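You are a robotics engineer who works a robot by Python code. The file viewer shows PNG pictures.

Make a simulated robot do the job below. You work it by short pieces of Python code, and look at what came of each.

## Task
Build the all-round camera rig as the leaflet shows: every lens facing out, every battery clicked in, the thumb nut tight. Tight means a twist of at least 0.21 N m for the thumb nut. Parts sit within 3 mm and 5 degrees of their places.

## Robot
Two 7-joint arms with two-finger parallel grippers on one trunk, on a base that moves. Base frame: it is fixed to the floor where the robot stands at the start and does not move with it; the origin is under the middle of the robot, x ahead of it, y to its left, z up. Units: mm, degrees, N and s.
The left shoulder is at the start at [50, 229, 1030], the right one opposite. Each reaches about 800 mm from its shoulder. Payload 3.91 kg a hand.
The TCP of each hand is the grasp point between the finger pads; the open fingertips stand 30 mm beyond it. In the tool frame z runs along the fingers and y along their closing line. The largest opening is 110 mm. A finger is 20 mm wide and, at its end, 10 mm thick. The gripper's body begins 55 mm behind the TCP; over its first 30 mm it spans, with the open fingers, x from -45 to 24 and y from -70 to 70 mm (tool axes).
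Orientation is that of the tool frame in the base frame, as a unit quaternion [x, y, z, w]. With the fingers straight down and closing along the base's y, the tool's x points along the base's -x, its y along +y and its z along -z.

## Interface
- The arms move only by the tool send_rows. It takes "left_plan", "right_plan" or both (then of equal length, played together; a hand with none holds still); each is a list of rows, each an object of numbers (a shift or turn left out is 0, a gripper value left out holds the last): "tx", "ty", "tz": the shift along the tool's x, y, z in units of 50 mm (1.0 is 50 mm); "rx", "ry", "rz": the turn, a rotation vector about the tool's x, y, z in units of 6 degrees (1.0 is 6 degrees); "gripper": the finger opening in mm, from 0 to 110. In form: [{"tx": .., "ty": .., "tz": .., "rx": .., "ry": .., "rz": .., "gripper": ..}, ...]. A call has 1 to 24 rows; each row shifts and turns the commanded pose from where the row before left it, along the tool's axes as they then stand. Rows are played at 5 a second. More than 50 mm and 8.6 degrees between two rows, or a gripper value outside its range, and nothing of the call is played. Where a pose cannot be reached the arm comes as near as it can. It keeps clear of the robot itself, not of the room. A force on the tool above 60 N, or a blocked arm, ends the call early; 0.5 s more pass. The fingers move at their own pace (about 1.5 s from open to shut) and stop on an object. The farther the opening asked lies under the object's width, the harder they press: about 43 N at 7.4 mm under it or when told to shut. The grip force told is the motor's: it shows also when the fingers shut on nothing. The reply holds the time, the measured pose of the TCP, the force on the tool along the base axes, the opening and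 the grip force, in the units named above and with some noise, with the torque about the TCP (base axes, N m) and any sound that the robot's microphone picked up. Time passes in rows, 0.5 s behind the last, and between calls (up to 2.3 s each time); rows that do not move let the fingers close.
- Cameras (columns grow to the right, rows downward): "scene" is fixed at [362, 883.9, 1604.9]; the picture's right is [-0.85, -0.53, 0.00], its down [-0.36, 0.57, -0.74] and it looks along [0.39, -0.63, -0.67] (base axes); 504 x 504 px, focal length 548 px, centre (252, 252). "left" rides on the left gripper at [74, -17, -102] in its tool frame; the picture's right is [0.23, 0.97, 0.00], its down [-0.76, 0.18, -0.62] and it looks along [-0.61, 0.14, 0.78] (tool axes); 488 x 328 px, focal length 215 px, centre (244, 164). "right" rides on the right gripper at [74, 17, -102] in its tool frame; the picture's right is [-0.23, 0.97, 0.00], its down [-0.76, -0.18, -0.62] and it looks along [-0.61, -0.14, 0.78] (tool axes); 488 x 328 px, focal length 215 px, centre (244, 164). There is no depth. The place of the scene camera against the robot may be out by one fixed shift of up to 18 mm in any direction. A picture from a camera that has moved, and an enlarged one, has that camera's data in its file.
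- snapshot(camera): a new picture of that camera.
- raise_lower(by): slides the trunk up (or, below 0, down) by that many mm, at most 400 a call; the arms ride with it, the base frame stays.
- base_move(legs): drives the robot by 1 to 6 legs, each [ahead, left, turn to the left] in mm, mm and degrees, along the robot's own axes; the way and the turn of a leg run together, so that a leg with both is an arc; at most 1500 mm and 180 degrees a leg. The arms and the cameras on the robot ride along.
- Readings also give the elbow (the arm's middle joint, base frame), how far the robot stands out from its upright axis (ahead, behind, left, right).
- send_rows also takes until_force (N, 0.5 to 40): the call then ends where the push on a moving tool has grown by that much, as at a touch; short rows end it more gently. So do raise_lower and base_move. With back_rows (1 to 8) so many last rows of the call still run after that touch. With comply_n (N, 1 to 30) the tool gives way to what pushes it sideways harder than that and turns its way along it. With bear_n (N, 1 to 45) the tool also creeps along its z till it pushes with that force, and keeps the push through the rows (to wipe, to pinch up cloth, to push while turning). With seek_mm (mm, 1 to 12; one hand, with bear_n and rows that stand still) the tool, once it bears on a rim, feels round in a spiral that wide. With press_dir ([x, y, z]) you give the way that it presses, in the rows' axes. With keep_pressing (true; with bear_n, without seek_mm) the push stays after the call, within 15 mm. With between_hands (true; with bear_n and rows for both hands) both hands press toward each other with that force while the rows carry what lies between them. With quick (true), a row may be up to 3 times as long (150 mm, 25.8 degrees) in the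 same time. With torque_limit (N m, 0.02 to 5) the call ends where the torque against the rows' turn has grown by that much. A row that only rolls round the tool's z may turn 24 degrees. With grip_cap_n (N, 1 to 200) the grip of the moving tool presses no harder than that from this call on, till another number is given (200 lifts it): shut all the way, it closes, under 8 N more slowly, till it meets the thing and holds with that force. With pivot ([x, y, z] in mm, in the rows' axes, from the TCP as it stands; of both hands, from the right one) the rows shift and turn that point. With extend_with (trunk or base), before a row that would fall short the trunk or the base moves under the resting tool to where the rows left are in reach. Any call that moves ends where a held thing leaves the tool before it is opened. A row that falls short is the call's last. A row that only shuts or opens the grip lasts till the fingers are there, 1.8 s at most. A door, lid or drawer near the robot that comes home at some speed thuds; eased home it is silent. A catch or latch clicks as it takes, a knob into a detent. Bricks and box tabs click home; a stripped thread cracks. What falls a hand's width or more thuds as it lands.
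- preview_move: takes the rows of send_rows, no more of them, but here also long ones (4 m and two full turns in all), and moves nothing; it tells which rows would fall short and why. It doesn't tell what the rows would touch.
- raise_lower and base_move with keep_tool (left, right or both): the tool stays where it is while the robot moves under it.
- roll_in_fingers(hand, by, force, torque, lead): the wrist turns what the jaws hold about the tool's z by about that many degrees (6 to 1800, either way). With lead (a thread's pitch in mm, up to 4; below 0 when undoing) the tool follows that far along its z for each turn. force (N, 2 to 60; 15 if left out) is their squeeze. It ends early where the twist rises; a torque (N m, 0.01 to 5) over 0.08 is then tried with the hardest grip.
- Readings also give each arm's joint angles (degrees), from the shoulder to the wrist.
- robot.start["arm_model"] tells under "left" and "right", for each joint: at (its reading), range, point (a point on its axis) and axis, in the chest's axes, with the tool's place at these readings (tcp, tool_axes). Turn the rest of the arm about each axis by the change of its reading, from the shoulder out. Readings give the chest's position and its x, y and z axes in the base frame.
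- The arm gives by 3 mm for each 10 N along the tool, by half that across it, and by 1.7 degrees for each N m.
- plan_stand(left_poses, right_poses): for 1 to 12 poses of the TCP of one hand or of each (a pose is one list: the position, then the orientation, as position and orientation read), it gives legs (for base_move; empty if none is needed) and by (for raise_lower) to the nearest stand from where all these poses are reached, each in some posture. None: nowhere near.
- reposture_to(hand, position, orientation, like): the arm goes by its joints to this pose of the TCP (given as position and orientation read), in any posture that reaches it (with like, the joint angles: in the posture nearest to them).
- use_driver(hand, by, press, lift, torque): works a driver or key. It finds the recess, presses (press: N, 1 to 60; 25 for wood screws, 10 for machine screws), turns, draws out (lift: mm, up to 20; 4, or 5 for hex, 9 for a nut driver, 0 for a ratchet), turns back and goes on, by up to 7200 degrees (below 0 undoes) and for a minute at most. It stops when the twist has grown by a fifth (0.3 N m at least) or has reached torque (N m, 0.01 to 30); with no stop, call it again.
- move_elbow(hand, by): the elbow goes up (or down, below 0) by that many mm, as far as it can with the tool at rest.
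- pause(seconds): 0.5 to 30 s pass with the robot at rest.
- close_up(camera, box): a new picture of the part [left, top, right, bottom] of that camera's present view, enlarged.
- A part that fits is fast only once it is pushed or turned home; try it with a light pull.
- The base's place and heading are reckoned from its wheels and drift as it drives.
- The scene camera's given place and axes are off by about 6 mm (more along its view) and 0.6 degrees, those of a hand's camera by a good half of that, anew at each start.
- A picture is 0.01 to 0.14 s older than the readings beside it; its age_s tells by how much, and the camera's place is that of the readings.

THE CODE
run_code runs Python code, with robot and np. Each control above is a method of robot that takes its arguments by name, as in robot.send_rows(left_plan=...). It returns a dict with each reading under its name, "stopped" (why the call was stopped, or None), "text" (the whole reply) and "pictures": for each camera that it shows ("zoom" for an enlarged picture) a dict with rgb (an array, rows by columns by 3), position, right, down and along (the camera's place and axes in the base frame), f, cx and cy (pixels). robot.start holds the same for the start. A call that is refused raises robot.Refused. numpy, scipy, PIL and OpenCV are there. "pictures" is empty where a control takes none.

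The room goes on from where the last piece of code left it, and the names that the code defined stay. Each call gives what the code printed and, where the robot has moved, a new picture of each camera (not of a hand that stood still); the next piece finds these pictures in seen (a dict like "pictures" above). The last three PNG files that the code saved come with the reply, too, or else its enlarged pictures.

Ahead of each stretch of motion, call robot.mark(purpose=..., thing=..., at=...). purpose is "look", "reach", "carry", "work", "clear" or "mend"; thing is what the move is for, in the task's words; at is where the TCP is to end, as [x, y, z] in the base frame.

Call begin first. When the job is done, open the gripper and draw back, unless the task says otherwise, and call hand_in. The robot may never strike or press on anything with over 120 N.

Request:
begin()

```text
The code runs in /workdir/runs/start0.
t: 0.0
left_position: [304.0, 458.9, 1115.2]
left_orientation: [0.0, 1.0, 0.001, 0.0]
left_wrist_force: [0.4, 0.0, 0.5]
left_ft_torque: [-0.01, 0.01, -0.01]
left_opening: 110.1
left_finger_force: 0.0
left_joint angles: [15.0, 120.3, 10.2, 95.7, 124.1, -110.6, 10.7]
left_elbow: [25.3, 496.4, 1192.0]
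right_position: [415.3, 30.3, 1149.1]
right_orientation: [0.0, 1.0, 0.0, 0.001]
right_wrist_force: [-0.3, -1.1, -0.8]
right_ft_torque: [0.0, 0.03, 0.0]
right_opening: 109.9
right_finger_force: 0.0
right_joint angles: [123.3, 1.1, -77.8, 61.7, -64.2, 115.2, -109.9]
right_elbow: [307.1, -212.3, 1201.5]
trunk travel left (down, up): [-250.0, 253.0]
robot x, y, heading: [0.2, 0.2, -0.3]
stands out: [460.0, 295.0, 561.0, 295.0]
chest position: [-1.1, 0.1, 1030.0]
chest axes: [[1.0, 0.0, 0.0], [0.0, 1.0, 0.0], [0.0, 0.0, 1.0]]
at 0 s; pictures: scene, right, left
```

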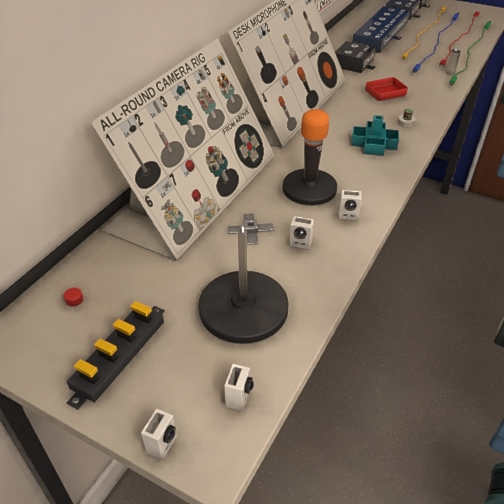

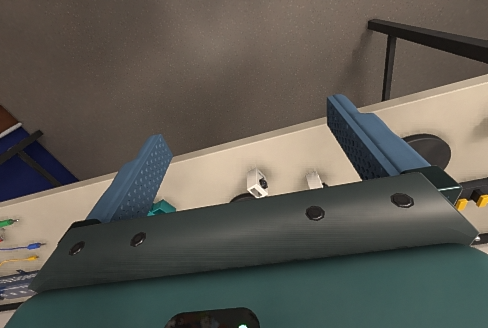

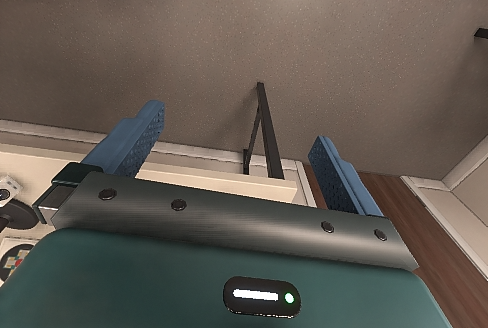

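```python
from PIL import Image
import numpy as np
def zoom(cam, box, name):
    r = robot.close_up(camera=cam, box=box)
    p = r['pictures']['zoom']
    Image.fromarray(p['rgb']).save(name)
    return p
print(robot.start.keys())
z1 = zoom('scene',[85,30,285,270],'z1.png')
print({k:v for k,v in z1.items() if k!='rgb'}, z1['rgb'].shape)
z2 = zoom('scene',[95,90,195,190],'z2.png')
z3 = zoom('scene',[160,45,260,145],'z3.png')
print(robot.start['arm_model'])
```

```text
dict_keys(['stopped', 'text', 't', 'left_position', 'left_orientation', 'left_wrist_force', 'left_ft_torque', 'left_opening', 'left_finger_force', 'left_joint angles', 'left_elbow', 'right_position', 'right_orientation', 'right_wrist_force', 'right_ft_torque', 'right_opening', 'right_finger_force', 'right_joint angles', 'right_elbow', 'trunk travel left (down, up)', 'robot x, y, heading', 'stands out', 'chest position', 'chest axes', 'pictures', 'arm_model'])
{'position': array([ 362. ,  883.9, 1604.9]), 'right': array([-0.8475, -0.5308,  0.    ]), 'down': array([-0.3555,  0.5676, -0.7426]), 'along': array([ 0.3942, -0.6294, -0.6697]), 'f': 1150.9, 'cx': 392.7, 'cy': 466.2, 'age_s': 0.036} (504, 504, 3)
{'left': {'at': [14.95, 120.35, 10.24, 95.69, 124.09, -110.58, 10.72], 'range': [[-66.0, 170.0], [-23.0, 147.0], [-147.0, 147.0], [2.0, 144.0], [-164.0, 164.0], [-115.0, 115.0], [-172.0, 172.0]], 'point': [[50.0, 164.6, 0.0], [50.0, 229.0, 0.0], [37.9, 309.3, 45.4], [27.8, 494.7, 159.4], [115.3, 494.9, 203.6], [302.9, 459.3, 275.4], [302.9, 459.3, 220.4]], 'axis': [[0.0, -1.0, 0.0], [0.9661, 0.0, 0.258], [0.1304, -0.863, -0.4881], [0.3908, 0.4972, -0.7746], [-0.9196, 0.1748, -0.3517], [-0.1864, -0.9825, -0.0011], [-0.0005, -0.001, 1.0]], 'slides': [False, False, False, False, False, False, False], 'tcp': [303.0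, 459.5, 85.4], 'tool_axes': [[-1.0, 0.0004, -0.0005], [0.0004, 1.0, 0.001], [0.0005, 0.001, -1.0]]}, 'right': {'at': [123.26, 1.14, -77.77, 61.68, -64.23, 115.16, -109.92], 'range': [[-66.0, 170.0], [-23.0, 147.0], [-147.0, 147.0], [2.0, 144.0], [-164.0, 164.0], [-115.0, 115.0], [-172.0, 172.0]], 'point': [[50.0, -164.6, 0.0], [50.0, -229.0, 0.0], [127.8, -230.8, 51.0], [307.2, -215.6, 173.7], [352.5, -143.5, 222.4], [415.4, 30.0, 309.2], [415.5, 30.0, 254.2]], 'axis': [[0.0, -1.0, 0.0], [0.5484, 0.0, -0.8362], [0.8361, -0.0198, 0.5483], [-0.5394, -0.2118, 0.8149], [0.3087, 0.8507, 0.4254], [-0.94, 0.3411, 0.0], [0.0001, 0.0003, -1.0]], 'slides': [False, False, False, False, False, False, False], 'tcp': [415.5, 30.0, 119.2], 'tool_axes': [[-1.0, 0.0004, -0.0001], [0.0004, 1.0, 0.0003], [0.0001, 0.0003, -1.0]]}}
at 0 s; pictures: z1.png, z2.png, z3.png
```

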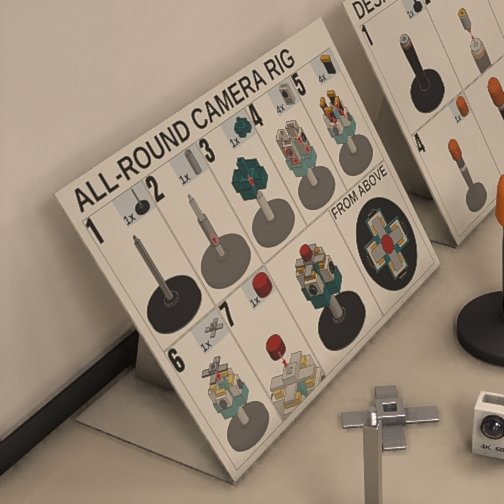

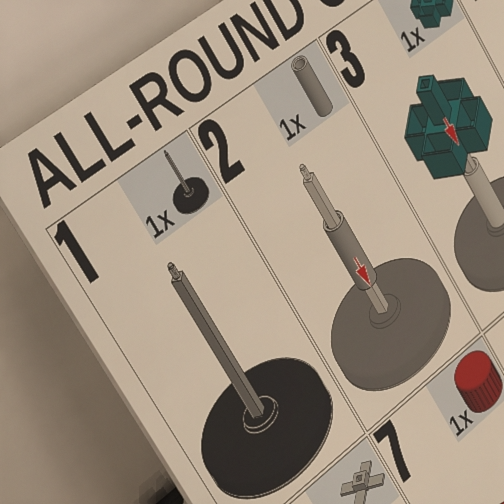

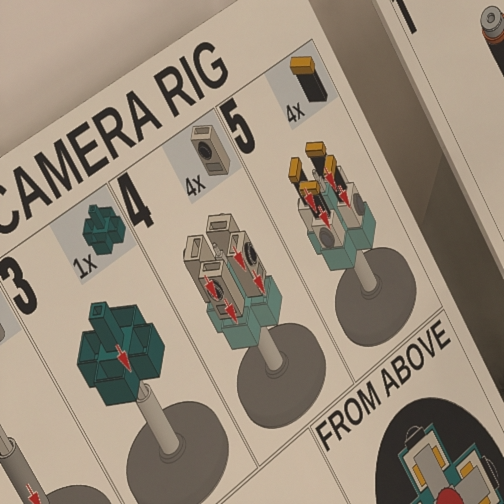

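```python
z1 = zoom('scene',[145,165,235,255],'z1.png')
z2 = zoom('scene',[195,110,285,200],'z2.png')
z3 = zoom('scene',[170,60,254,144],'z3.png')
```

```text
at 0 s; pictures: z1.png, z2.png, z3.png
```

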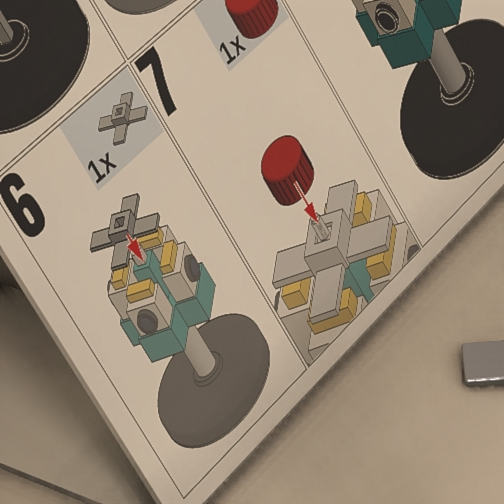

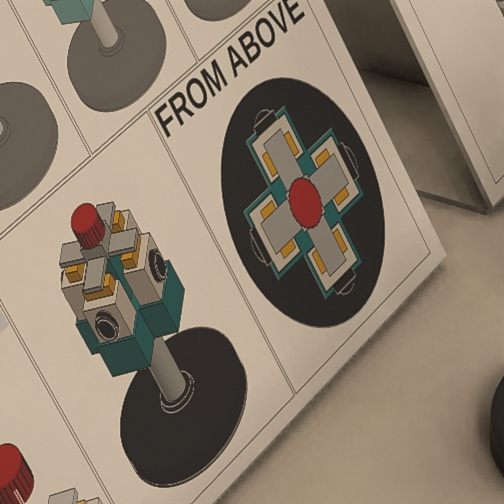

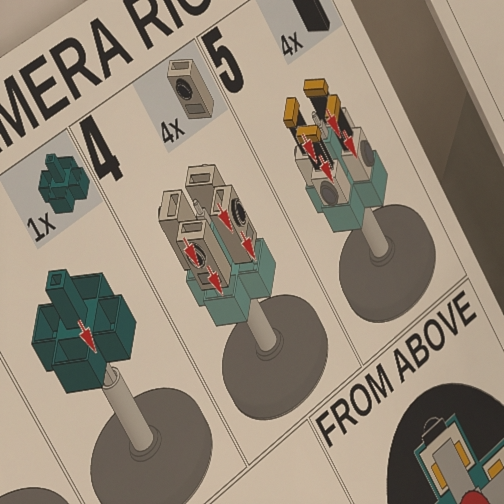

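```python
z1 = zoom('scene',[180,200,330,350],'z1.png')
z2 = zoom('scene',[50,275,190,415],'z2.png')
z3 = zoom('scene',[335,25,485,175],'z3.png')
```

```text
at 0 s; pictures: z1.png, z2.png, z3.png
```

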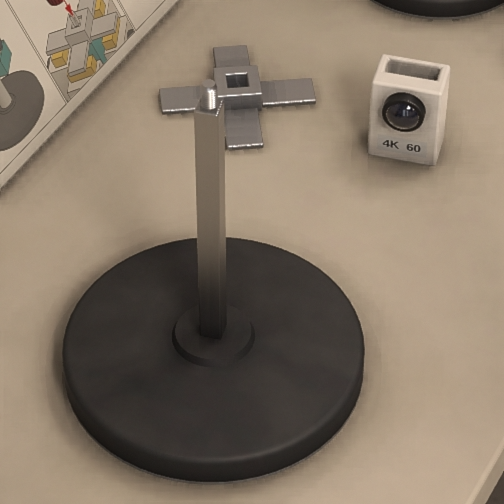

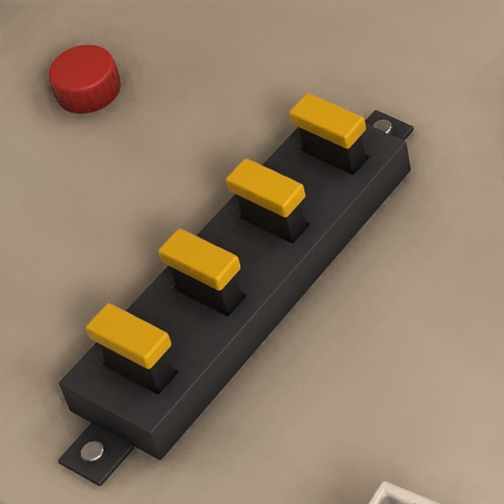

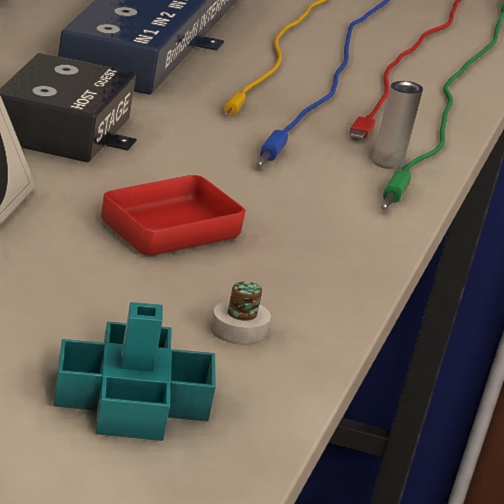

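```python
P0 = robot.start['pictures']
for k,p in P0.items():
    print(k,{a:(np.round(b,4) if hasattr(b,'shape') else b) for a,b in p.items() if a!='rgb'})
zr = zoom('right',[225,135,345,215],'z1.png')
print({a:(np.round(b,4) if hasattr(b,'shape') else b) for a,b in zr.items() if a!='rgb'}, zr['rgb'].shape)
zs = zoom('scene',[280,175,370,265],'z2.png')
zs2 = zoom('scene',[135,350,265,480],'z3.png')
```

```text
scene {'position': array([ 362. ,  883.9, 1604.9]), 'right': array([-0.8475, -0.5308,  0.    ]), 'down': array([-0.3555,  0.5676, -0.7426]), 'along': array([ 0.3942, -0.6294, -0.6697]), 'f': 548.0, 'cx': 252.0, 'cy': 252.0, 'age_s': 0.036}
right {'position': array([ 342.1,   47.4, 1251.4]), 'right': array([2.283e-01, 9.736e-01, 5.000e-04]), 'down': array([ 0.7611, -0.1787,  0.6236]), 'along': array([ 0.6072, -0.142 , -0.7817]), 'f': 214.9, 'cx': 244.0, 'cy': 164.0, 'age_s': 0.024}
left {'position': array([ 228.5,  442.2, 1217.2]), 'right': array([-0.2265,  0.974 ,  0.0022]), 'down': array([0.7607, 0.1755, 0.6249]), 'along': array([ 0.6083,  0.1433, -0.7806]), 'f': 214.9, 'cx': 244.0, 'cy': 164.0, 'age_s': 0.039}
{'position': array([ 342.1,   47.4, 1251.4]), 'right': array([2.283e-01, 9.736e-01, 5.000e-04]), 'down': array([ 0.7611, -0.1787,  0.6236]), 'along': array([ 0.6072, -0.142 , -0.7817]), 'f': 873.9, 'cx': 77.3, 'cy': 119.3, 'age_s': 0.024} (328, 488, 3)
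at 0 s; pictures: z1.png, z2.png, z3.png
```

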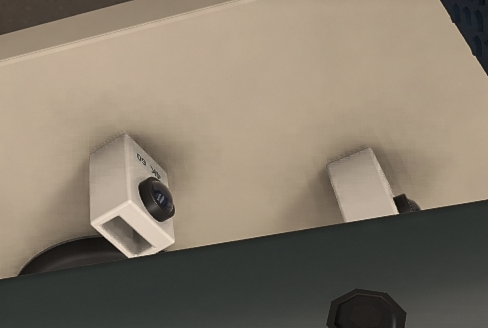

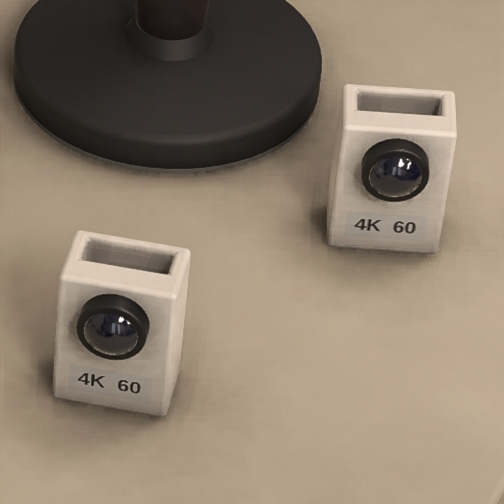

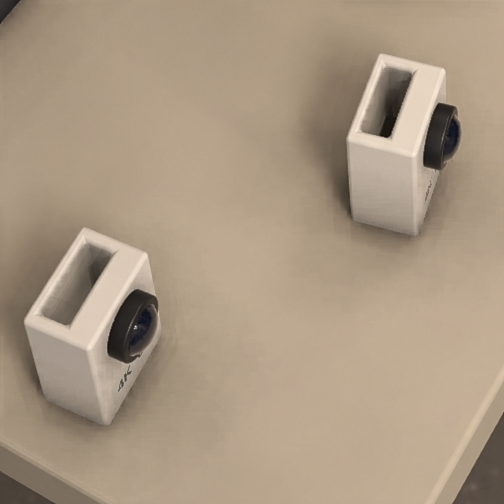

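```python
from scipy.spatial.transform import Rotation as Rot
np.set_printoptions(precision=2, suppress=True)
def ray(p,u,v):
    d = np.array(p['along'])+np.array(p['right'])*(u-p['cx'])/p['f']+np.array(p['down'])*(v-p['cy'])/p['f']
    return np.array(p['position'],float), d/np.linalg.norm(d)
def onz(p,u,v,z):
    o,d = ray(p,u,v); return o+d*(z-o[2])/d[2]
def tri(obs):
    A=np.zeros((3,3));b=np.zeros(3)
    for p,u,v in obs:
        o,d=ray(p,u,v);M=np.eye(3)-np.outer(d,d);A+=M;b+=M@o
    X=np.linalg.solve(A,b)
    res=[np.linalg.norm(np.cross(X-ray(p,u,v)[0],ray(p,u,v)[1])) for p,u,v in obs]
    return X,np.array(res)
def proj(p,X):
    d=np.array(X,float)-np.array(p['position']); z=d@np.array(p['along'])
    return np.stack([p['cx']+p['f']*(d@np.array(p['right']))/z, p['cy']+p['f']*(d@np.array(p['down']))/z],-1)
for a,b in [((128,201),(456,133)),((175,243),(343,125)),((92,226),(455,92)),((125,134),(438,252)),((371,147),(167,416))]:
    print(tri([(zr,*a),(zs,*b)]))
```

```text
(array([649.75,   1.23, 934.51]), array([3.54, 3.54]))
(array([686.35,  19.19, 934.34]), array([4.06, 4.06]))
(array([659.99, -19.68, 936.75]), array([2.94, 2.94]))
(array([649.03,   2.36, 881.23]), array([2.69, 2.69]))
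(array([693.63, 135.13, 877.55]), array([3.08, 3.08]))
at 0 s; pictures: none, as the robot has not moved
```

```python
S=P0['scene']
def zb(box):
    r = robot.close_up(camera='scene', box=box); return r['pictures']['zoom']
T=880
za=zb([180,200,330,350]); zbat=zb([50,275,190,415]); zc=zb([335,25,485,175])
print('stand base left/right', onz(za,63,350,T+14), onz(za,364,345,T+14))
print('post foot', onz(za,213,333,T+22))
for z in range(1040,1110,10): print(z,onz(za,209,84,z))
print('cross', onz(za,237,80,T+14), [onz(za,*q,T+4) for q in [(160,100),(315,90),(231,47),(245,146)]])
print('nut',onz(zbat,84,66,T+20))
for q in [(328,116),(266,184),(200,255),(129,331)]: print('bat',onz(zbat,*q,T+50))
print('rack',[onz(zbat,*q,T) for q in [(160,459),(410,170),(68,411)]])
print('frame',onz(zc,133,438,T), onz(zc,146,311,T+75))
print('tube',onz(zc,389,160,T), [onz(zc,407,88,T+z) for z in (60,70,80,90)])
print('cams',[onz(zs2,*q,T+54) for q in [(86,229),(146,253),(85,346),(25,320)]])
print('cams',[onz(zs2,*q,T+54) for q in [(381,54),(445,68),(415,153),(347,137)]])
print('cams',[onz(zs,*q,T+54) for q in [(78,232),(189,249),(177,298),(60,279)]])
print('cams',[onz(zs,*q,T+54) for q in [(345,86),(455,92),(456,133),(343,125)]])
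print('table edge',[onz(S,*q,T) for q in [(238,503),(330,320),(440,125),(500,15),(0,385),(200,490),(0,312),(120,210)]])
print('mic',onz(S,309,186,T+15))
print('leaflet',[onz(S,*q,T) for q in [(178,258),(272,160),(101,231)]])
```

```text
stand base left/right [787.06 380.97 894.  ] [655.77 294.58 894.  ]
post foot [723.2  335.53 902.  ]
1040 [ 742.86  305.84 1040.  ]
1050 [ 736.11  316.07 1050.  ]
1060 [ 729.37  326.3  1060.  ]
1070 [ 722.63  336.54 1070.  ]
1080 [ 715.89  346.77 1080.  ]
1090 [ 709.15  357.   1090.  ]
1100 [ 702.4   367.24 1100.  ]
cross [828.88 144.1  894.  ] [array([865.07, 175.13, 884.  ]), array([789.53, 116.45, 884.  ]), array([856.29, 107.7 , 884.  ]), array([798.31, 183.8 , 884.  ])]
nut [987.22 482.2  900.  ]
bat [842.31 462.56 930.  ]
bat [838.95 508.32 930.  ]
bat [836.13 553.25 930.  ]
bat [833.44 598.21 930.  ]
rack [array([810.25, 617.6 , 880.  ]), array([821.58, 437.18, 880.  ]), array([860.53, 621.25, 880.  ])]
frame [ 721.67 -257.39  880.  ] [ 743.04 -303.98  955.  ]
tube [ 707.18 -828.27  880.  ] [array([ 711.12, -847.03,  940.  ]), array([ 705.87, -821.  ,  950.  ]), array([ 700.62, -794.97,  960.  ]), array([ 695.37, -768.93,  970.  ])]
cams [array([695.69, 598.9 , 934.  ]), array([671.51, 595.12, 934.  ]), array([666.98, 634.41, 934.  ]), array([690.77, 637.83, 934.  ])]
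cams [array([648.35, 479.29, 934.  ]), array([624.02, 471.74, 934.  ]), array([613.16, 509.71, 934.  ]), array([638.32, 517.28, 934.  ])]
cams [array([742.45, 120.87, 934.  ]), array([704.97, 108.67, 934.  ]), array([696.1 , 134.81, 934.  ]), array([735.11, 147.09, 934.  ])]
cams [array([700.35,  -8.87, 934.  ]), array([664.04, -27.12, 934.  ]), array([653.38,  -3.68, 934.  ]), array([690.52,  13.79, 934.  ])]
table edge [array([543.63, 628.45, 880.  ]), array([580.33, 280.15, 880.  ]), array([ 632.73, -489.91,  880.  ]), array([  703.94, -1435.3 ,   880.  ]), array([957.02, 672.76, 880.  ]), array([595.95, 640.97, 880.  ]), array([1081.11,  571.97,  880.  ]), array([1102.05,  239.13,  880.  ])]
mic [788.8  -37.29 895.  ]
leaflet [array([901.8 , 294.09, 880.  ]), array([ 924.53, -105.72,  880.  ]), array([1087.02,  313.14,  880.  ])]
at 0 s; pictures: 014_zoom.png, 015_zoom.png, 016_zoom.png
```

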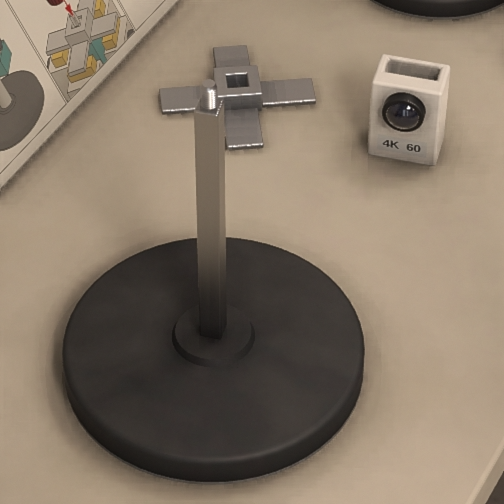

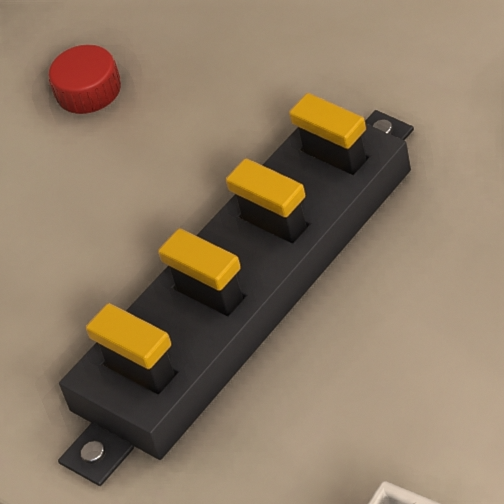

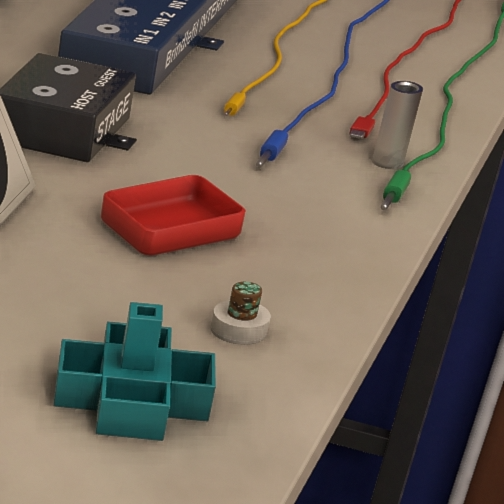

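```python
zt=zoom('scene',[420,25,504,109],'z1.png')
zf=zoom('scene',[335,95,419,179],'z2.png')
zp=zoom('scene',[205,200,289,284],'z3.png')
```

```text
at 0 s; pictures: z1.png, z2.png, z3.png
```

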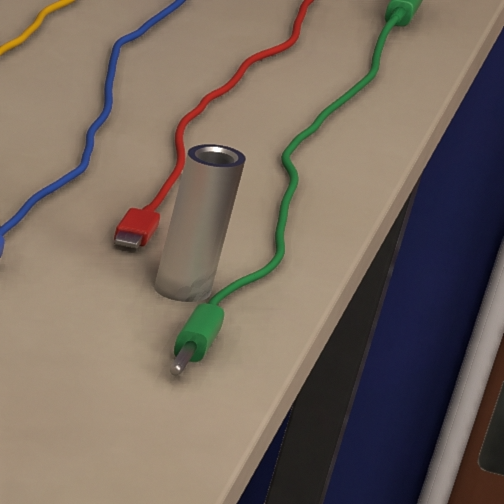

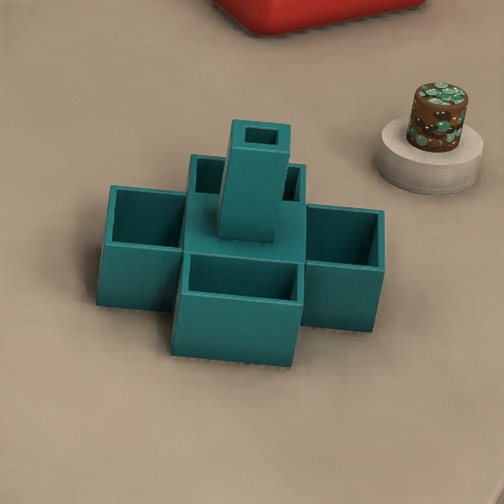

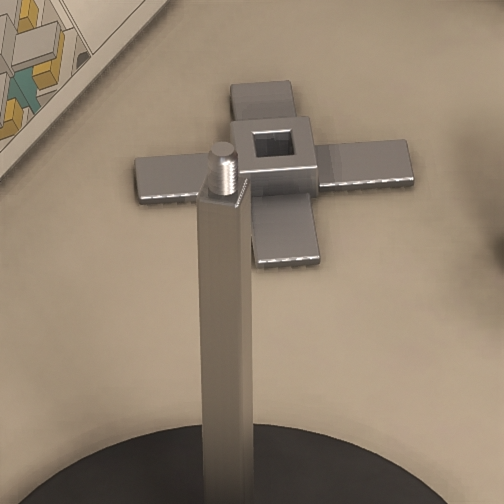

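```python
def height(p,ub,vb,ut,vt,z0):
    B=onz(p,ub,vb,z0); o,d=ray(p,ut,vt)
    t=((B[:2]-o[:2])@d[:2])/(d[:2]@d[:2]); X=o+d*t
    return B, X[2]-z0, np.linalg.norm(X[:2]-B[:2])
print(height(zf,171,354,180,293,T)); print(height(zf,293,366,303,302,T)); print(height(zf,373,331,384,268,T)); print(height(zf,96,305,104,244,T))
H=T+33
pts={'fl':(180,293),'fr':(303,302),'rf':(384,268),'rb':(384,210),'br':(306,165),'bl':(190,155),'lb':(110,185),'lf':(104,244),'cfl':(183,251),'cfr':(304,261),'cbr':(306,202),'cbl':(187,193)}
W={k:onz(zf,*v,H) for k,v in pts.items()}
for k in W: print(k,W[k])
print('center',np.mean([W[k] for k in ['fl','fr','rf','rb','br','bl','lb','lf']],0))
print(height(zf,218,237,231,147,H),height(zf,274,241,288,151,H))
print([onz(zf,*q,T+81) for q in [(231,147),(288,151),(290,124),(233,120)]])
print('tube',height(zt,185,285,216,156,T), onz(zt,156,283,T),onz(zt,214,289,T), onz(zt,188,154,T+68),onz(zt,245,158,T+68),onz(zt,197,155,T+68),onz(zt,236,158,T+68))
print('post top',[onz(zp,*q,1060) for q in [(198,202),(238,207),(250,178),(210,173)]])
print('cross',[onz(zp,*q,T+4) for q in [(135,158),(137,198),(408,140),(413,180),(231,84),(290,81),(256,262),(319,258)]])
print('hub',[onz(zp,*q,T+18) for q in [(233,121),(311,117),(316,166),(238,170),(252,131),(293,129),(295,155),(254,157)]])
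```

```text
(array([ 747.25, -248.71,  880.  ]), np.float64(28.595047635578453), np.float64(0.2513331001462182))
(array([ 701.34, -266.69,  880.  ]), np.float64(29.824733310985835), np.float64(0.7713318854290572))
(array([ 683.43, -309.64,  880.  ]), np.float64(29.557649816695857), np.float64(0.7383743685688657))
(array([ 789.31, -267.51,  880.  ]), np.float64(28.880469307920748), np.float64(0.1860343040868777))
fl [ 745.05 -241.46  913.  ]
fr [ 700.52 -261.22  913.  ]
rf [ 682.55 -303.54  913.  ]
rb [ 699.47 -348.1   913.  ]
br [ 741.37 -366.68  913.  ]
bl [ 786.68 -348.52  913.  ]
lb [ 805.01 -306.68  913.  ]
lf [ 786.96 -260.63  913.  ]
cfl [ 757.2  -272.66  913.  ]
cfr [ 712.2  -291.48  913.  ]
cbr [ 729.55 -337.1   913.  ]
cbl [ 774.79 -317.65  913.  ]
center [ 743.45 -304.6   913.  ]
(array([ 749.47, -290.75,  913.  ]), np.float64(40.918614036890176), np.float64(0.7098047063229855)) (array([ 728.68, -299.98,  913.  ]), np.float64(40.867283810297636), np.float64(0.7726618523658138))
[array([ 745.93, -277.76,  961.  ]), array([ 725.39, -286.78,  961.  ]), array([ 733.15, -308.11,  961.  ]), array([ 753.96, -299.02,  961.  ])]
tube (array([ 707.32, -829.22,  880.  ]), np.float64(67.36642198492518), np.float64(0.7453617828547668)) [ 720.77 -823.66  880.  ] [ 693.18 -832.37  880.  ] [ 720.41 -822.46  948.  ] [ 694.62 -832.64  948.  ] [ 716.19 -823.61  948.  ] [ 698.45 -830.24  948.  ]
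post top [array([ 723.44,  347.48, 1060.  ]), array([ 713.65,  343.7 , 1060.  ]), array([ 717.29,  332.25, 1060.  ]), array([ 727.18,  336.05, 1060.  ])]
cross [array([871.5 , 166.03, 884.  ]), array([858.94, 183.47, 884.  ]), array([796.6, 107.5, 884. ]), array([784.15, 125.33, 884.  ]), array([865.75, 113.66, 884.  ]), array([848.93, 101.09, 884.  ]), array([806.87, 189.91, 884.  ]), array([790.15, 177.05, 884.  ])]
hub [array([844.29, 145.53, 898.  ]), array([822.76, 129.46, 898.  ]), array([807.44, 151.06, 898.  ]), array([828.61, 166.83, 898.  ]), array([835.83, 146.68, 898.  ]), array([824.53, 138.31, 898.  ]), array([816.54, 149.86, 898.  ]), array([827.75, 158.13, 898.  ])]
at 0 s; pictures: none, as the robot has not moved
```

```python
print([onz(S,*q,0) for q in [(443,193),(470,190),(503,203),(425,178),(503,330),(495,500)]])
R0=P0['right'];L0=P0['left']
print([onz(R0,*q,0) for q in [(80,182),(22,125),(0,103),(386,100),(372,22)]])
print([onz(L0,*q,0) for q in [(260,84),(247,150),(310,165),(403,178),(480,33),(0,122)]])
print('edge',[onz(R0,*q,T) for q in [(0,200),(200,153),(488,78)]],[onz(L0,*q,T) for q in [(0,146),(296,181)]])
AM=robot.start['arm_model']
def fk(hand,q,full=False):
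    m=AM[hand]; R=np.eye(3); t=np.zeros(3); pts=[];axs=[]
    for i in range(7):
        a=np.array(m['axis'][i]);a/=np.linalg.norm(a);p=np.array(m['point'][i])
        pts.append(R@p+t);axs.append(R@a)
        Ri=Rot.from_rotvec(a*np.radians(q[i]-m['at'][i])).as_matrix()
        t=R@(p-Ri@p)+t; R=R@Ri
    P=R@np.array(m['tcp'])+t; Rt=R@np.array(m['tool_axes']).T
    return (P,Rt,np.array(pts),np.array(axs)) if full else (P,Rt)
for h in ('left','right'):
    P,Rt,pts,axs=fk(h,[0,0,0,0,0,0,0],True); print(h,P,'\n',Rt,'\n',pts,'\n',axs)
Image.fromarray(R0['rgb']).resize((976,656),Image.LANCZOS).save('z1.png')
```

```text
[array([  735.06, -1498.67,     0.  ]), array([  628.56, -1595.38,     0.  ]), array([  462.58, -1572.2 ,     0.  ]), array([  854.26, -1578.36,     0.  ]), array([ 269.73, -754.81,    0.  ]), array([134.63, -86.13,   0.  ])]
[array([ 1193.78, -1495.68,     0.  ]), array([  668.07, -1511.4 ,     0.  ]), array([  514.23, -1513.74,     0.  ]), array([1029.71,  764.98,    0.  ]), array([594.03, 630.37,   0.  ])]
[array([598.87, 623.01,   0.  ]), array([1051.91,  657.79,    0.  ]), array([1077.98, 1136.56,    0.  ]), array([1036.83, 1885.46,    0.  ]), array([ 119.13, 1603.57,    0.  ]), array([1192.33, -898.25,    0.  ])]
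edge [array([ 602.64, -652.53,  880.  ]), array([ 580.12, -104.22,  880.  ]), array([544.55, 420.34, 880.  ])] [array([552.1 ,  47.75, 880.  ]), array([511.72, 623.51, 880.  ])]
left [  50.14  228.99 -799.97] 
 [[-1.  0.  0.]
 [ 0.  1. -0.]
 [-0. -0. -1.]] 
 [[  50.    164.6     0.  ]
 [  50.    229.      0.  ]
 [  50.03  228.97  -93.04]
 [  70.02  229.03 -310.  ]
 [  50.07  228.97 -405.97]
 [  50.11  229.02 -609.97]
 [  50.1   228.95 -664.97]] 
 [[ 0. -1.  0.]
 [ 1.  0.  0.]
 [ 0.  0.  1.]
 [-0. -1.  0.]
 [ 0.  0.  1.]
 [-0. -1.  0.]
 [-0.  0.  1.]]
right [  49.78 -228.84 -799.99] 
 [[-1.  0. -0.]
 [ 0.  1.  0.]
 [ 0.  0. -1.]] 
 [[  50.   -164.6     0.  ]
 [  50.   -229.      0.  ]
 [  49.98 -228.95  -93.04]
 [  69.91 -228.93 -310.01]
 [  49.93 -228.9  -406.04]
 [  49.85 -228.92 -609.99]
 [  49.82 -228.82 -664.99]] 
 [[ 0. -1.  0.]
 [-1.  0.  0.]
 [-0.  0. -1.]
 [-0. -1. -0.]
 [-0.  0. -1.]
 [-0. -1. -0.]
 [-0.  0. -1.]]
at 0 s; pictures: z1.png
```

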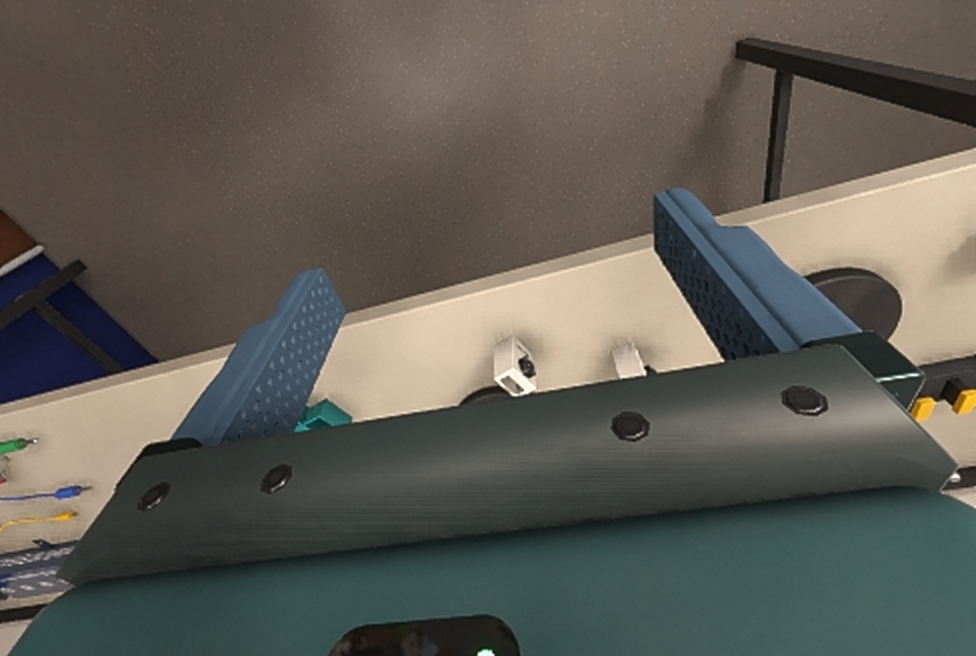

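```python
import cv2
def pose(r,h): return np.array(r[h+'_position'],float), Rot.from_quat(r[h+'_orientation']).as_matrix()
def grab(cam,box):
    return robot.close_up(camera=cam, box=[float(b) for b in box])
def draw(p,pts,name=None,col=(255,0,0),lines=None,scale=2,img=None):
    im=cv2.resize(p['rgb'],None,fx=scale,fy=scale,interpolation=cv2.INTER_CUBIC) if img is None else img
    for X in pts:
        u,v=proj(p,X)*scale
        cv2.circle(im,(int(u*16),int(v*16)),40,col,1,cv2.LINE_AA,4)
    for a,b in (lines or []):
        A=proj(p,a)*scale;B=proj(p,b)*scale
        cv2.line(im,(int(A[0]*16),int(A[1]*16)),(int(B[0]*16),int(B[1]*16)),col,1,cv2.LINE_AA,4)
    if name: Image.fromarray(im).save(name)
    return im
FZ={}
ims=[]
for h,boxes in (('right',[[80,120,230,221],[290,85,440,186]]),('left',[[70,90,220,191],[270,125,420,226]])):
    row=[]
    for i,b in enumerate(boxes):
        r=grab(h,b); p=r['pictures']['zoom']; FZ[h,i]=(p,r)
        P,R=pose(robot.start,h)
        s=-1 if i==0 else 1
        pts=[P+R@np.array([x,s*y,z]) for x in (-10,10) for y,z in ((55,30),(65,30),(55,0))]
        row.append(draw(p,pts,scale=2))
    Image.fromarray(np.hstack(row)).save('f_%s.png'%h)
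print(r.keys())
```

```text
dict_keys(['stopped', 'text', '3.25 times; it has an f, cx and cy of its own', 'pictures'])
at 0 s; pictures: f_right.png, f_left.png
```

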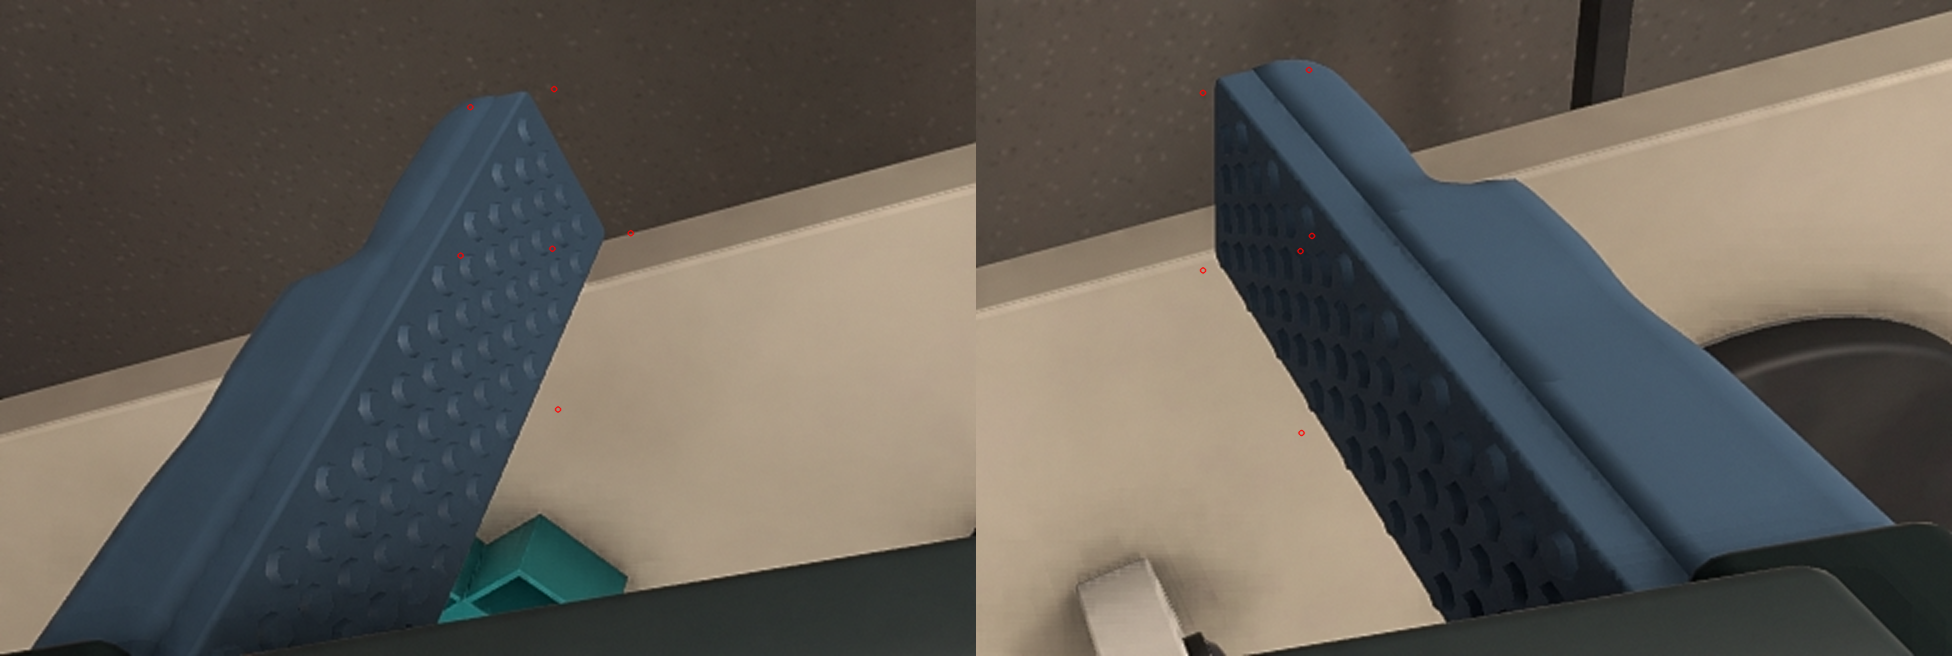

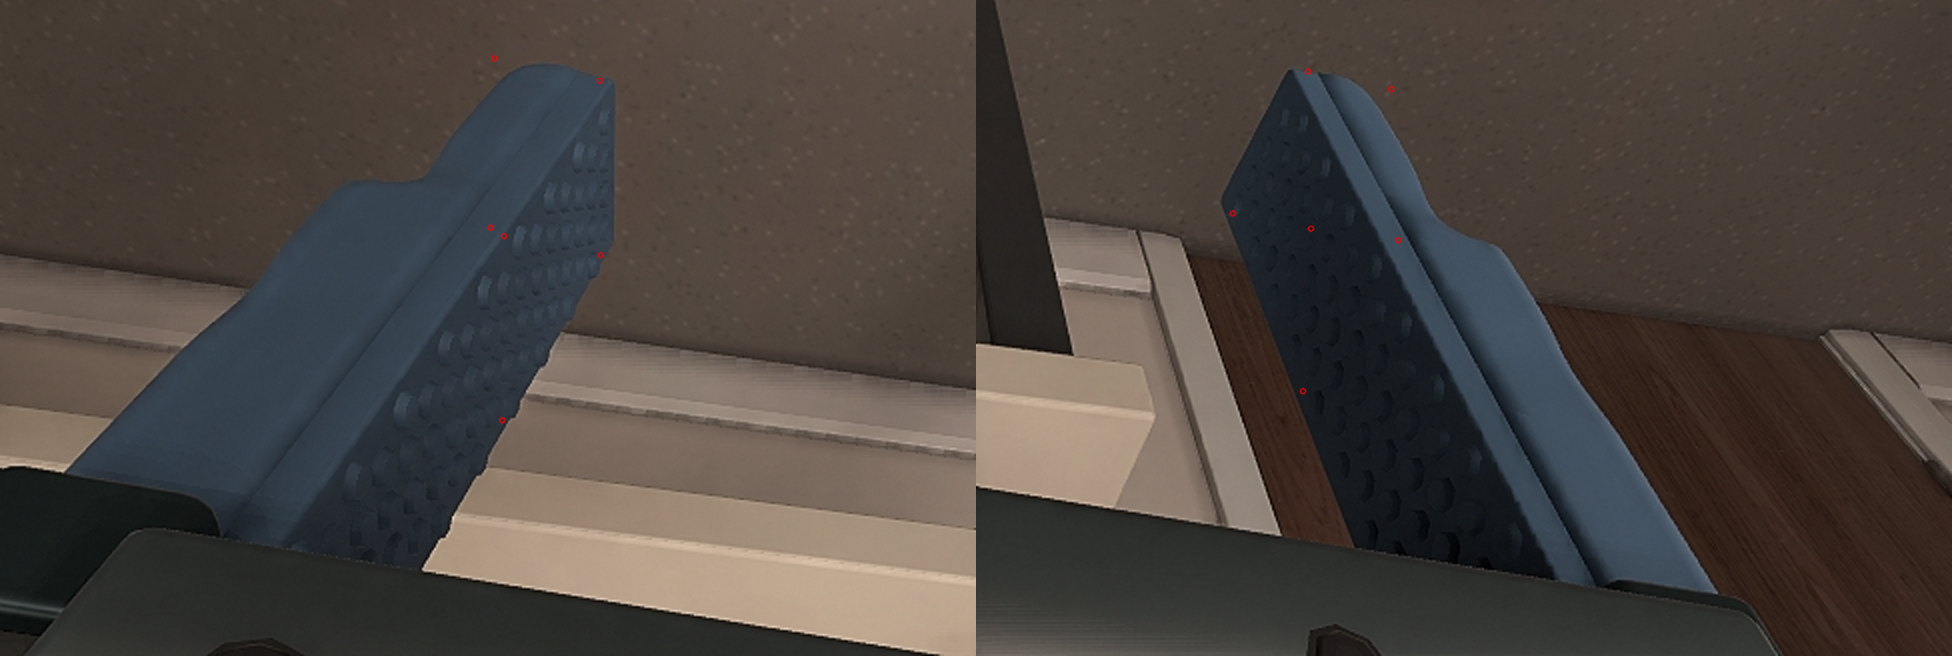

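```python
for i in range(4):
    r=robot.snapshot(camera='right'); p=r['pictures']['right']; print(p['position'],np.round(p['along'],4).tolist(),np.round(p['right'],4).tolist(),p['age_s'])
print(r.keys(), r['text'])
NOM={}
for h in ('left','right'):
    P,R=pose(robot.start,h); p=P0[h]
    C=np.array([p['right'],p['down'],p['along']]).T
    NOM[h]=(R.T@(p['position']-P), R.T@C)
    print(h,NOM[h][0],np.round(NOM[h][1].T,4).tolist())
FOBS=[]  # hand, picture, side, xsign, opening, u, v
for h,i,s,xs,u,v in [('right',0,-1,1,527,92),('right',0,-1,-1,605,233),('right',1,1,1,241,78),('right',1,1,-1,239,255),
                     ('left',0,-1,1,615,81),('left',0,-1,-1,613,245),('left',1,1,1,315,69),('left',1,1,-1,245,205)]:
    p=FZ[h,i][0]; FOBS.append((h,s,xs,110.0,(u/2-p['cx'])/p['f'],(v/2-p['cy'])/p['f']))
from scipy.optimize import least_squares
def res(x):
    out=[]
    for h,s,xs,op,a,b in FOBS:
        k=0 if h=='left' else 3
        X=np.array([xs*x[6],s*(op/2+x[7]),x[8]])
        c=NOM[h][1].T@(X-NOM[h][0]-x[k:k+3])
        out+= [(c[0]/c[2]-a)*1000,(c[1]/c[2]-b)*1000]
    return np.r_[out,x[:6]/3,(x[6]-10)/1,x[7]/0.5,(x[8]-30)/0.5]
s=least_squares(res,np.r_[np.zeros(6),10,0,30]); print(s.x,s.fun)
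```

```text
[ 342.1   47.4 1251.4] [0.6072, -0.142, -0.7817] [0.2283, 0.9736, 0.0005] 0.024
[ 342.1   47.4 1251.4] [0.6072, -0.142, -0.7817] [0.2283, 0.9736, 0.0005] 0.024
[ 342.1   47.4 1251.4] [0.6072, -0.142, -0.7817] [0.2283, 0.9736, 0.0005] 0.024
[ 342.1   47.4 1251.4] [0.6072, -0.142, -0.7817] [0.2283, 0.9736, 0.0005] 0.024
dict_keys(['stopped', 'text', 'taken', 'pictures']) taken
left [  75.5   -16.5  -102.03] [[0.2265, 0.974, -0.0003], [-0.7607, 0.1767, -0.6245], [-0.6083, 0.1417, 0.7809]]
right [  73.     17.1  -102.45] [[-0.2283, 0.9736, -0.0], [-0.7623, -0.1787, -0.6221], [-0.6056, -0.142, 0.7829]]
[ 1.74 -0.26 -4.21 -3.47  0.08  4.65  9.6   0.08 29.99] [-0.49 -3.67 -0.26 -1.72  0.02  1.93  0.7   3.03 -1.1   1.94  0.21  1.
  0.23 -0.63  0.84 -2.7   0.58 -0.09 -1.4  -1.16  0.03  1.55 -0.4   0.16
 -0.02]
at 0 s; pictures: none, as the robot has not moved
```

```python
def Rtool(psi,tilt=0.0):
    # psi: heading in which the hand camera looks; tilt: fingers lean forward from straight down
    R0_=np.array([[-1,0,0],[0,1,0],[0,0,-1.]])
    return Rot.from_euler('z',psi,degrees=True).as_matrix()@Rot.from_euler('y',-tilt,degrees=True).as_matrix()@R0_
def PQ(P,R): return [float(x) for x in P]+[float(x) for x in Rot.from_matrix(R).as_quat()]
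print(Rtool(0,50))
def show(r): print(r['text'])
show(robot.plan_stand(left_poses=[PQ([987,482,915],Rtool(0))]))
show(robot.plan_stand(left_poses=[PQ([987,482,915],Rtool(0)),PQ([722,337,1120],Rtool(19)),PQ([833,598,960],Rtool(90)),PQ([631,494,950],Rtool(16))],right_poses=[PQ([826,148,915],Rtool(37)),PQ([760,350,1100],Rtool(19)),PQ([677,-6,950],Rtool(-65))]))
show(robot.plan_stand(left_poses=[PQ([743,-305,955],Rtool(22))],right_poses=[PQ([707,-829,935],Rtool(0,50))]))
show(robot.plan_stand(left_poses=[PQ([1080,300,1000],Rtool(0))],right_poses=[PQ([1080,-100,1000],Rtool(0))]))
```

```text
[[-0.64  0.    0.77]
 [ 0.    1.    0.  ]
 [-0.77  0.   -0.64]]
legs: [[450.0, 225.0, 0.0]]
by: 100.0
legs: [[375.0, 225.0, 0.0]]
by: 200.0
legs: [[375.0, -225.0, 0.0]]
by: 0.0
legs: None
by: None
at 0 s; pictures: scene
```

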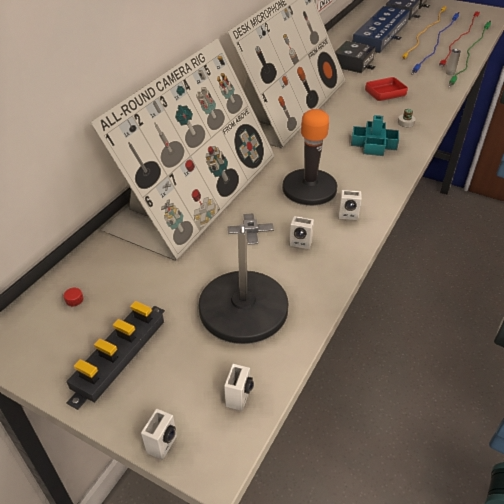

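```python
LOG=[]
def brief(r):
    LOG.append(r)
    global last
    last=r
    print('t',r.get('t'),'stopped:',r['stopped'])
    for h in ('left','right'):
        if h+'_position' in r:
            print(' ',h,r[h+'_position'],'F',r[h+'_wrist_force'],'T',r[h+'_ft_torque'],'op',r[h+'_opening'],'ff',r[h+'_finger_force'],'q',r[h+'_joint angles'])
    known={'stopped','text','t','pictures','chest axes','stands out','trunk travel left (down, up)'}
    print('  ',{k:v for k,v in r.items() if k not in known and not k.startswith(('left_','right_'))},{k:v for k,v in r.items() if 'mean' in k})
    return r
robot.mark(purpose='reach',thing='tube and frame',at=[707,-829,935])
r=brief(robot.raise_lower(by=200))
r=brief(robot.base_move(legs=[[345,-378,0]]))
print(r['text'])
```

```text
t 3.0 stopped: None
  left [302.4, 459.0, 1314.7] F [0.6, -0.8, 0.5] T [-0.01, 0.0, 0.0] op 110.1 ff 0.0 q [14.9, 120.5, 10.3, 95.5, 124.2, -110.6, 10.6]
  right [414.4, 30.5, 1348.9] F [0.2, -0.7, 0.0] T [-0.02, 0.02, 0.01] op 109.9 ff 0.0 q [123.4, 1.1, -77.8, 61.5, -64.1, 115.3, -110.0]
   {'robot x, y, heading': [0.2, 0.2, -0.3], 'chest position': [-0.3, -0.4, 1227.8]} {}
t 7.0 stopped: None
  left [648.7, 85.3, 1315.1] F [-0.3, 0.3, -0.1] T [-0.01, 0.01, 0.0] op 110.1 ff 0.1 q [14.8, 120.6, 10.3, 95.4, 124.3, -110.6, 10.6]
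  right [761.2, -344.4, 1349.1] F [0.1, -0.5, 0.1] T [-0.03, 0.02, 0.0] op 109.9 ff 0.1 q [123.5, 1.0, -77.8, 61.3, -64.1, 115.3, -110.1]
   {'robot x, y, heading': [348.5, -377.0, 0.0], 'chest position': [346.8, -375.3, 1227.7]} {}
t: 7.0
left_position: [648.7, 85.3, 1315.1]
left_orientation: [0.001, 1.0, 0.001, 0.0]
left_wrist_force: [-0.3, 0.3, -0.1]
left_ft_torque: [-0.01, 0.01, 0.0]
left_opening: 110.1
left_finger_force: 0.1
left_joint angles: [14.8, 120.6, 10.3, 95.4, 124.3, -110.6, 10.6]
left_elbow: [374.3, 117.7, 1389.1]
right_position: [761.2, -344.4, 1349.1]
right_orientation: [0.001, 1.0, 0.0, 0.001]
right_wrist_force: [0.1, -0.5, 0.1]
right_ft_torque: [-0.03, 0.02, 0.0]
right_opening: 109.9
right_finger_force: 0.1
right_joint angles: [123.5, 1.0, -77.8, 61.3, -64.1, 115.3, -110.1]
right_elbow: [653.8, -589.3, 1402.4]
trunk travel left (down, up): [-448.0, 55.0]
robot x, y, heading: [348.5, -377.0, 0.0]
stands out: [460.0, 295.0, 560.0, 295.0]
chest position: [346.8, -375.3, 1227.7]
chest axes: [[1.0, -0.0011, 0.0005], [0.0011, 1.0, -0.0004], [-0.0005, 0.0004, 1.0]]
at 7 s; pictures: scene, right, left
```

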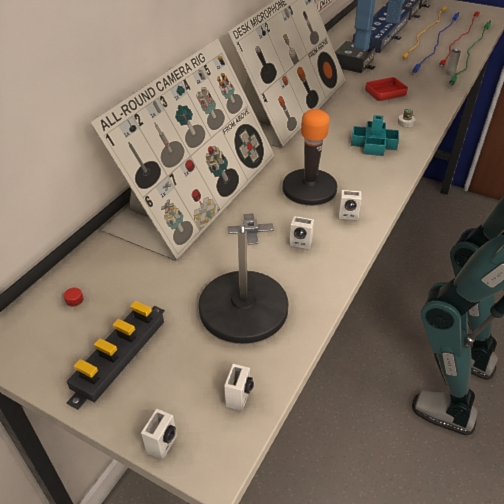

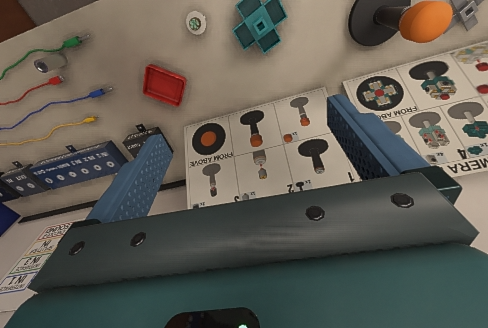

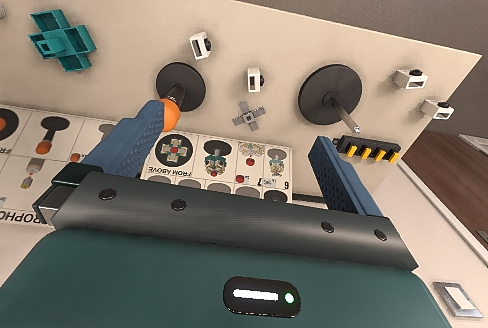

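```python
SHOT={}
def shot(name,cam,center,w,save=None):
    W,H=(504,504) if cam=='scene' else (488,328)
    h=w*H/W
    l=min(max(center[0]-w/2,0),W-w); t=min(max(center[1]-h/2,0),H-h)
    p=robot.close_up(camera=cam,box=[int(round(l)),int(round(t)),int(round(l))+int(round(w)),int(round(t))+int(round(h))])['pictures']['zoom']
    p['cam']=cam; p['read']=last; SHOT[name]=p
    return p
def tile(names,out,scale=2,cols=2):
    ims=[cv2.resize(SHOT[n]['rgb'] if isinstance(n,str) else n,None,fx=scale,fy=scale,interpolation=cv2.INTER_CUBIC) for n in names]
    H=max(i.shape[0] for i in ims);W=max(i.shape[1] for i in ims)
    rows=(len(ims)+cols-1)//cols
    big=np.zeros((H*rows,W*min(cols,len(ims)),3),np.uint8)
    for k,i in enumerate(ims): big[(k//cols)*H:(k//cols)*H+i.shape[0],(k%cols)*W:(k%cols)*W+i.shape[1]]=i
    Image.fromarray(big).save(out)
shot('r1_frame','right',(260,28),90); shot('l1_frame','left',(60,40),105)
shot('r1_tube','right',(52,60),82); shot('l1_post','left',(335,100),122)
shot('r1_leaf','right',(420,110),136); shot('l1_leaf','left',(225,175),150)
shot('l1_cross','left',(248,100),100); shot('l1_bat','left',(368,150),82); shot('l1_CD','left',(420,92),82); shot('l1_A','left',(200,45),82)
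tile(['r1_frame','l1_frame','r1_tube','l1_post'],'z1.png')
tile([SHOT['r1_leaf']['rgb'][::-1,::-1].copy(),SHOT['l1_leaf']['rgb'][::-1,::-1].copy()],'z2.png')
tile(['l1_cross','l1_bat','l1_CD','l1_A'],'z3.png')
for h in ('left','right'):
    P,R=pose(last,h); p=seen[h]; print(h,R.T@(p['position']-P))
```

```text
left [  73.86  -18.14 -103.14]
right [  73.63   17.15 -101.15]
at 7 s; pictures: z1.png, z2.png, z3.png
```

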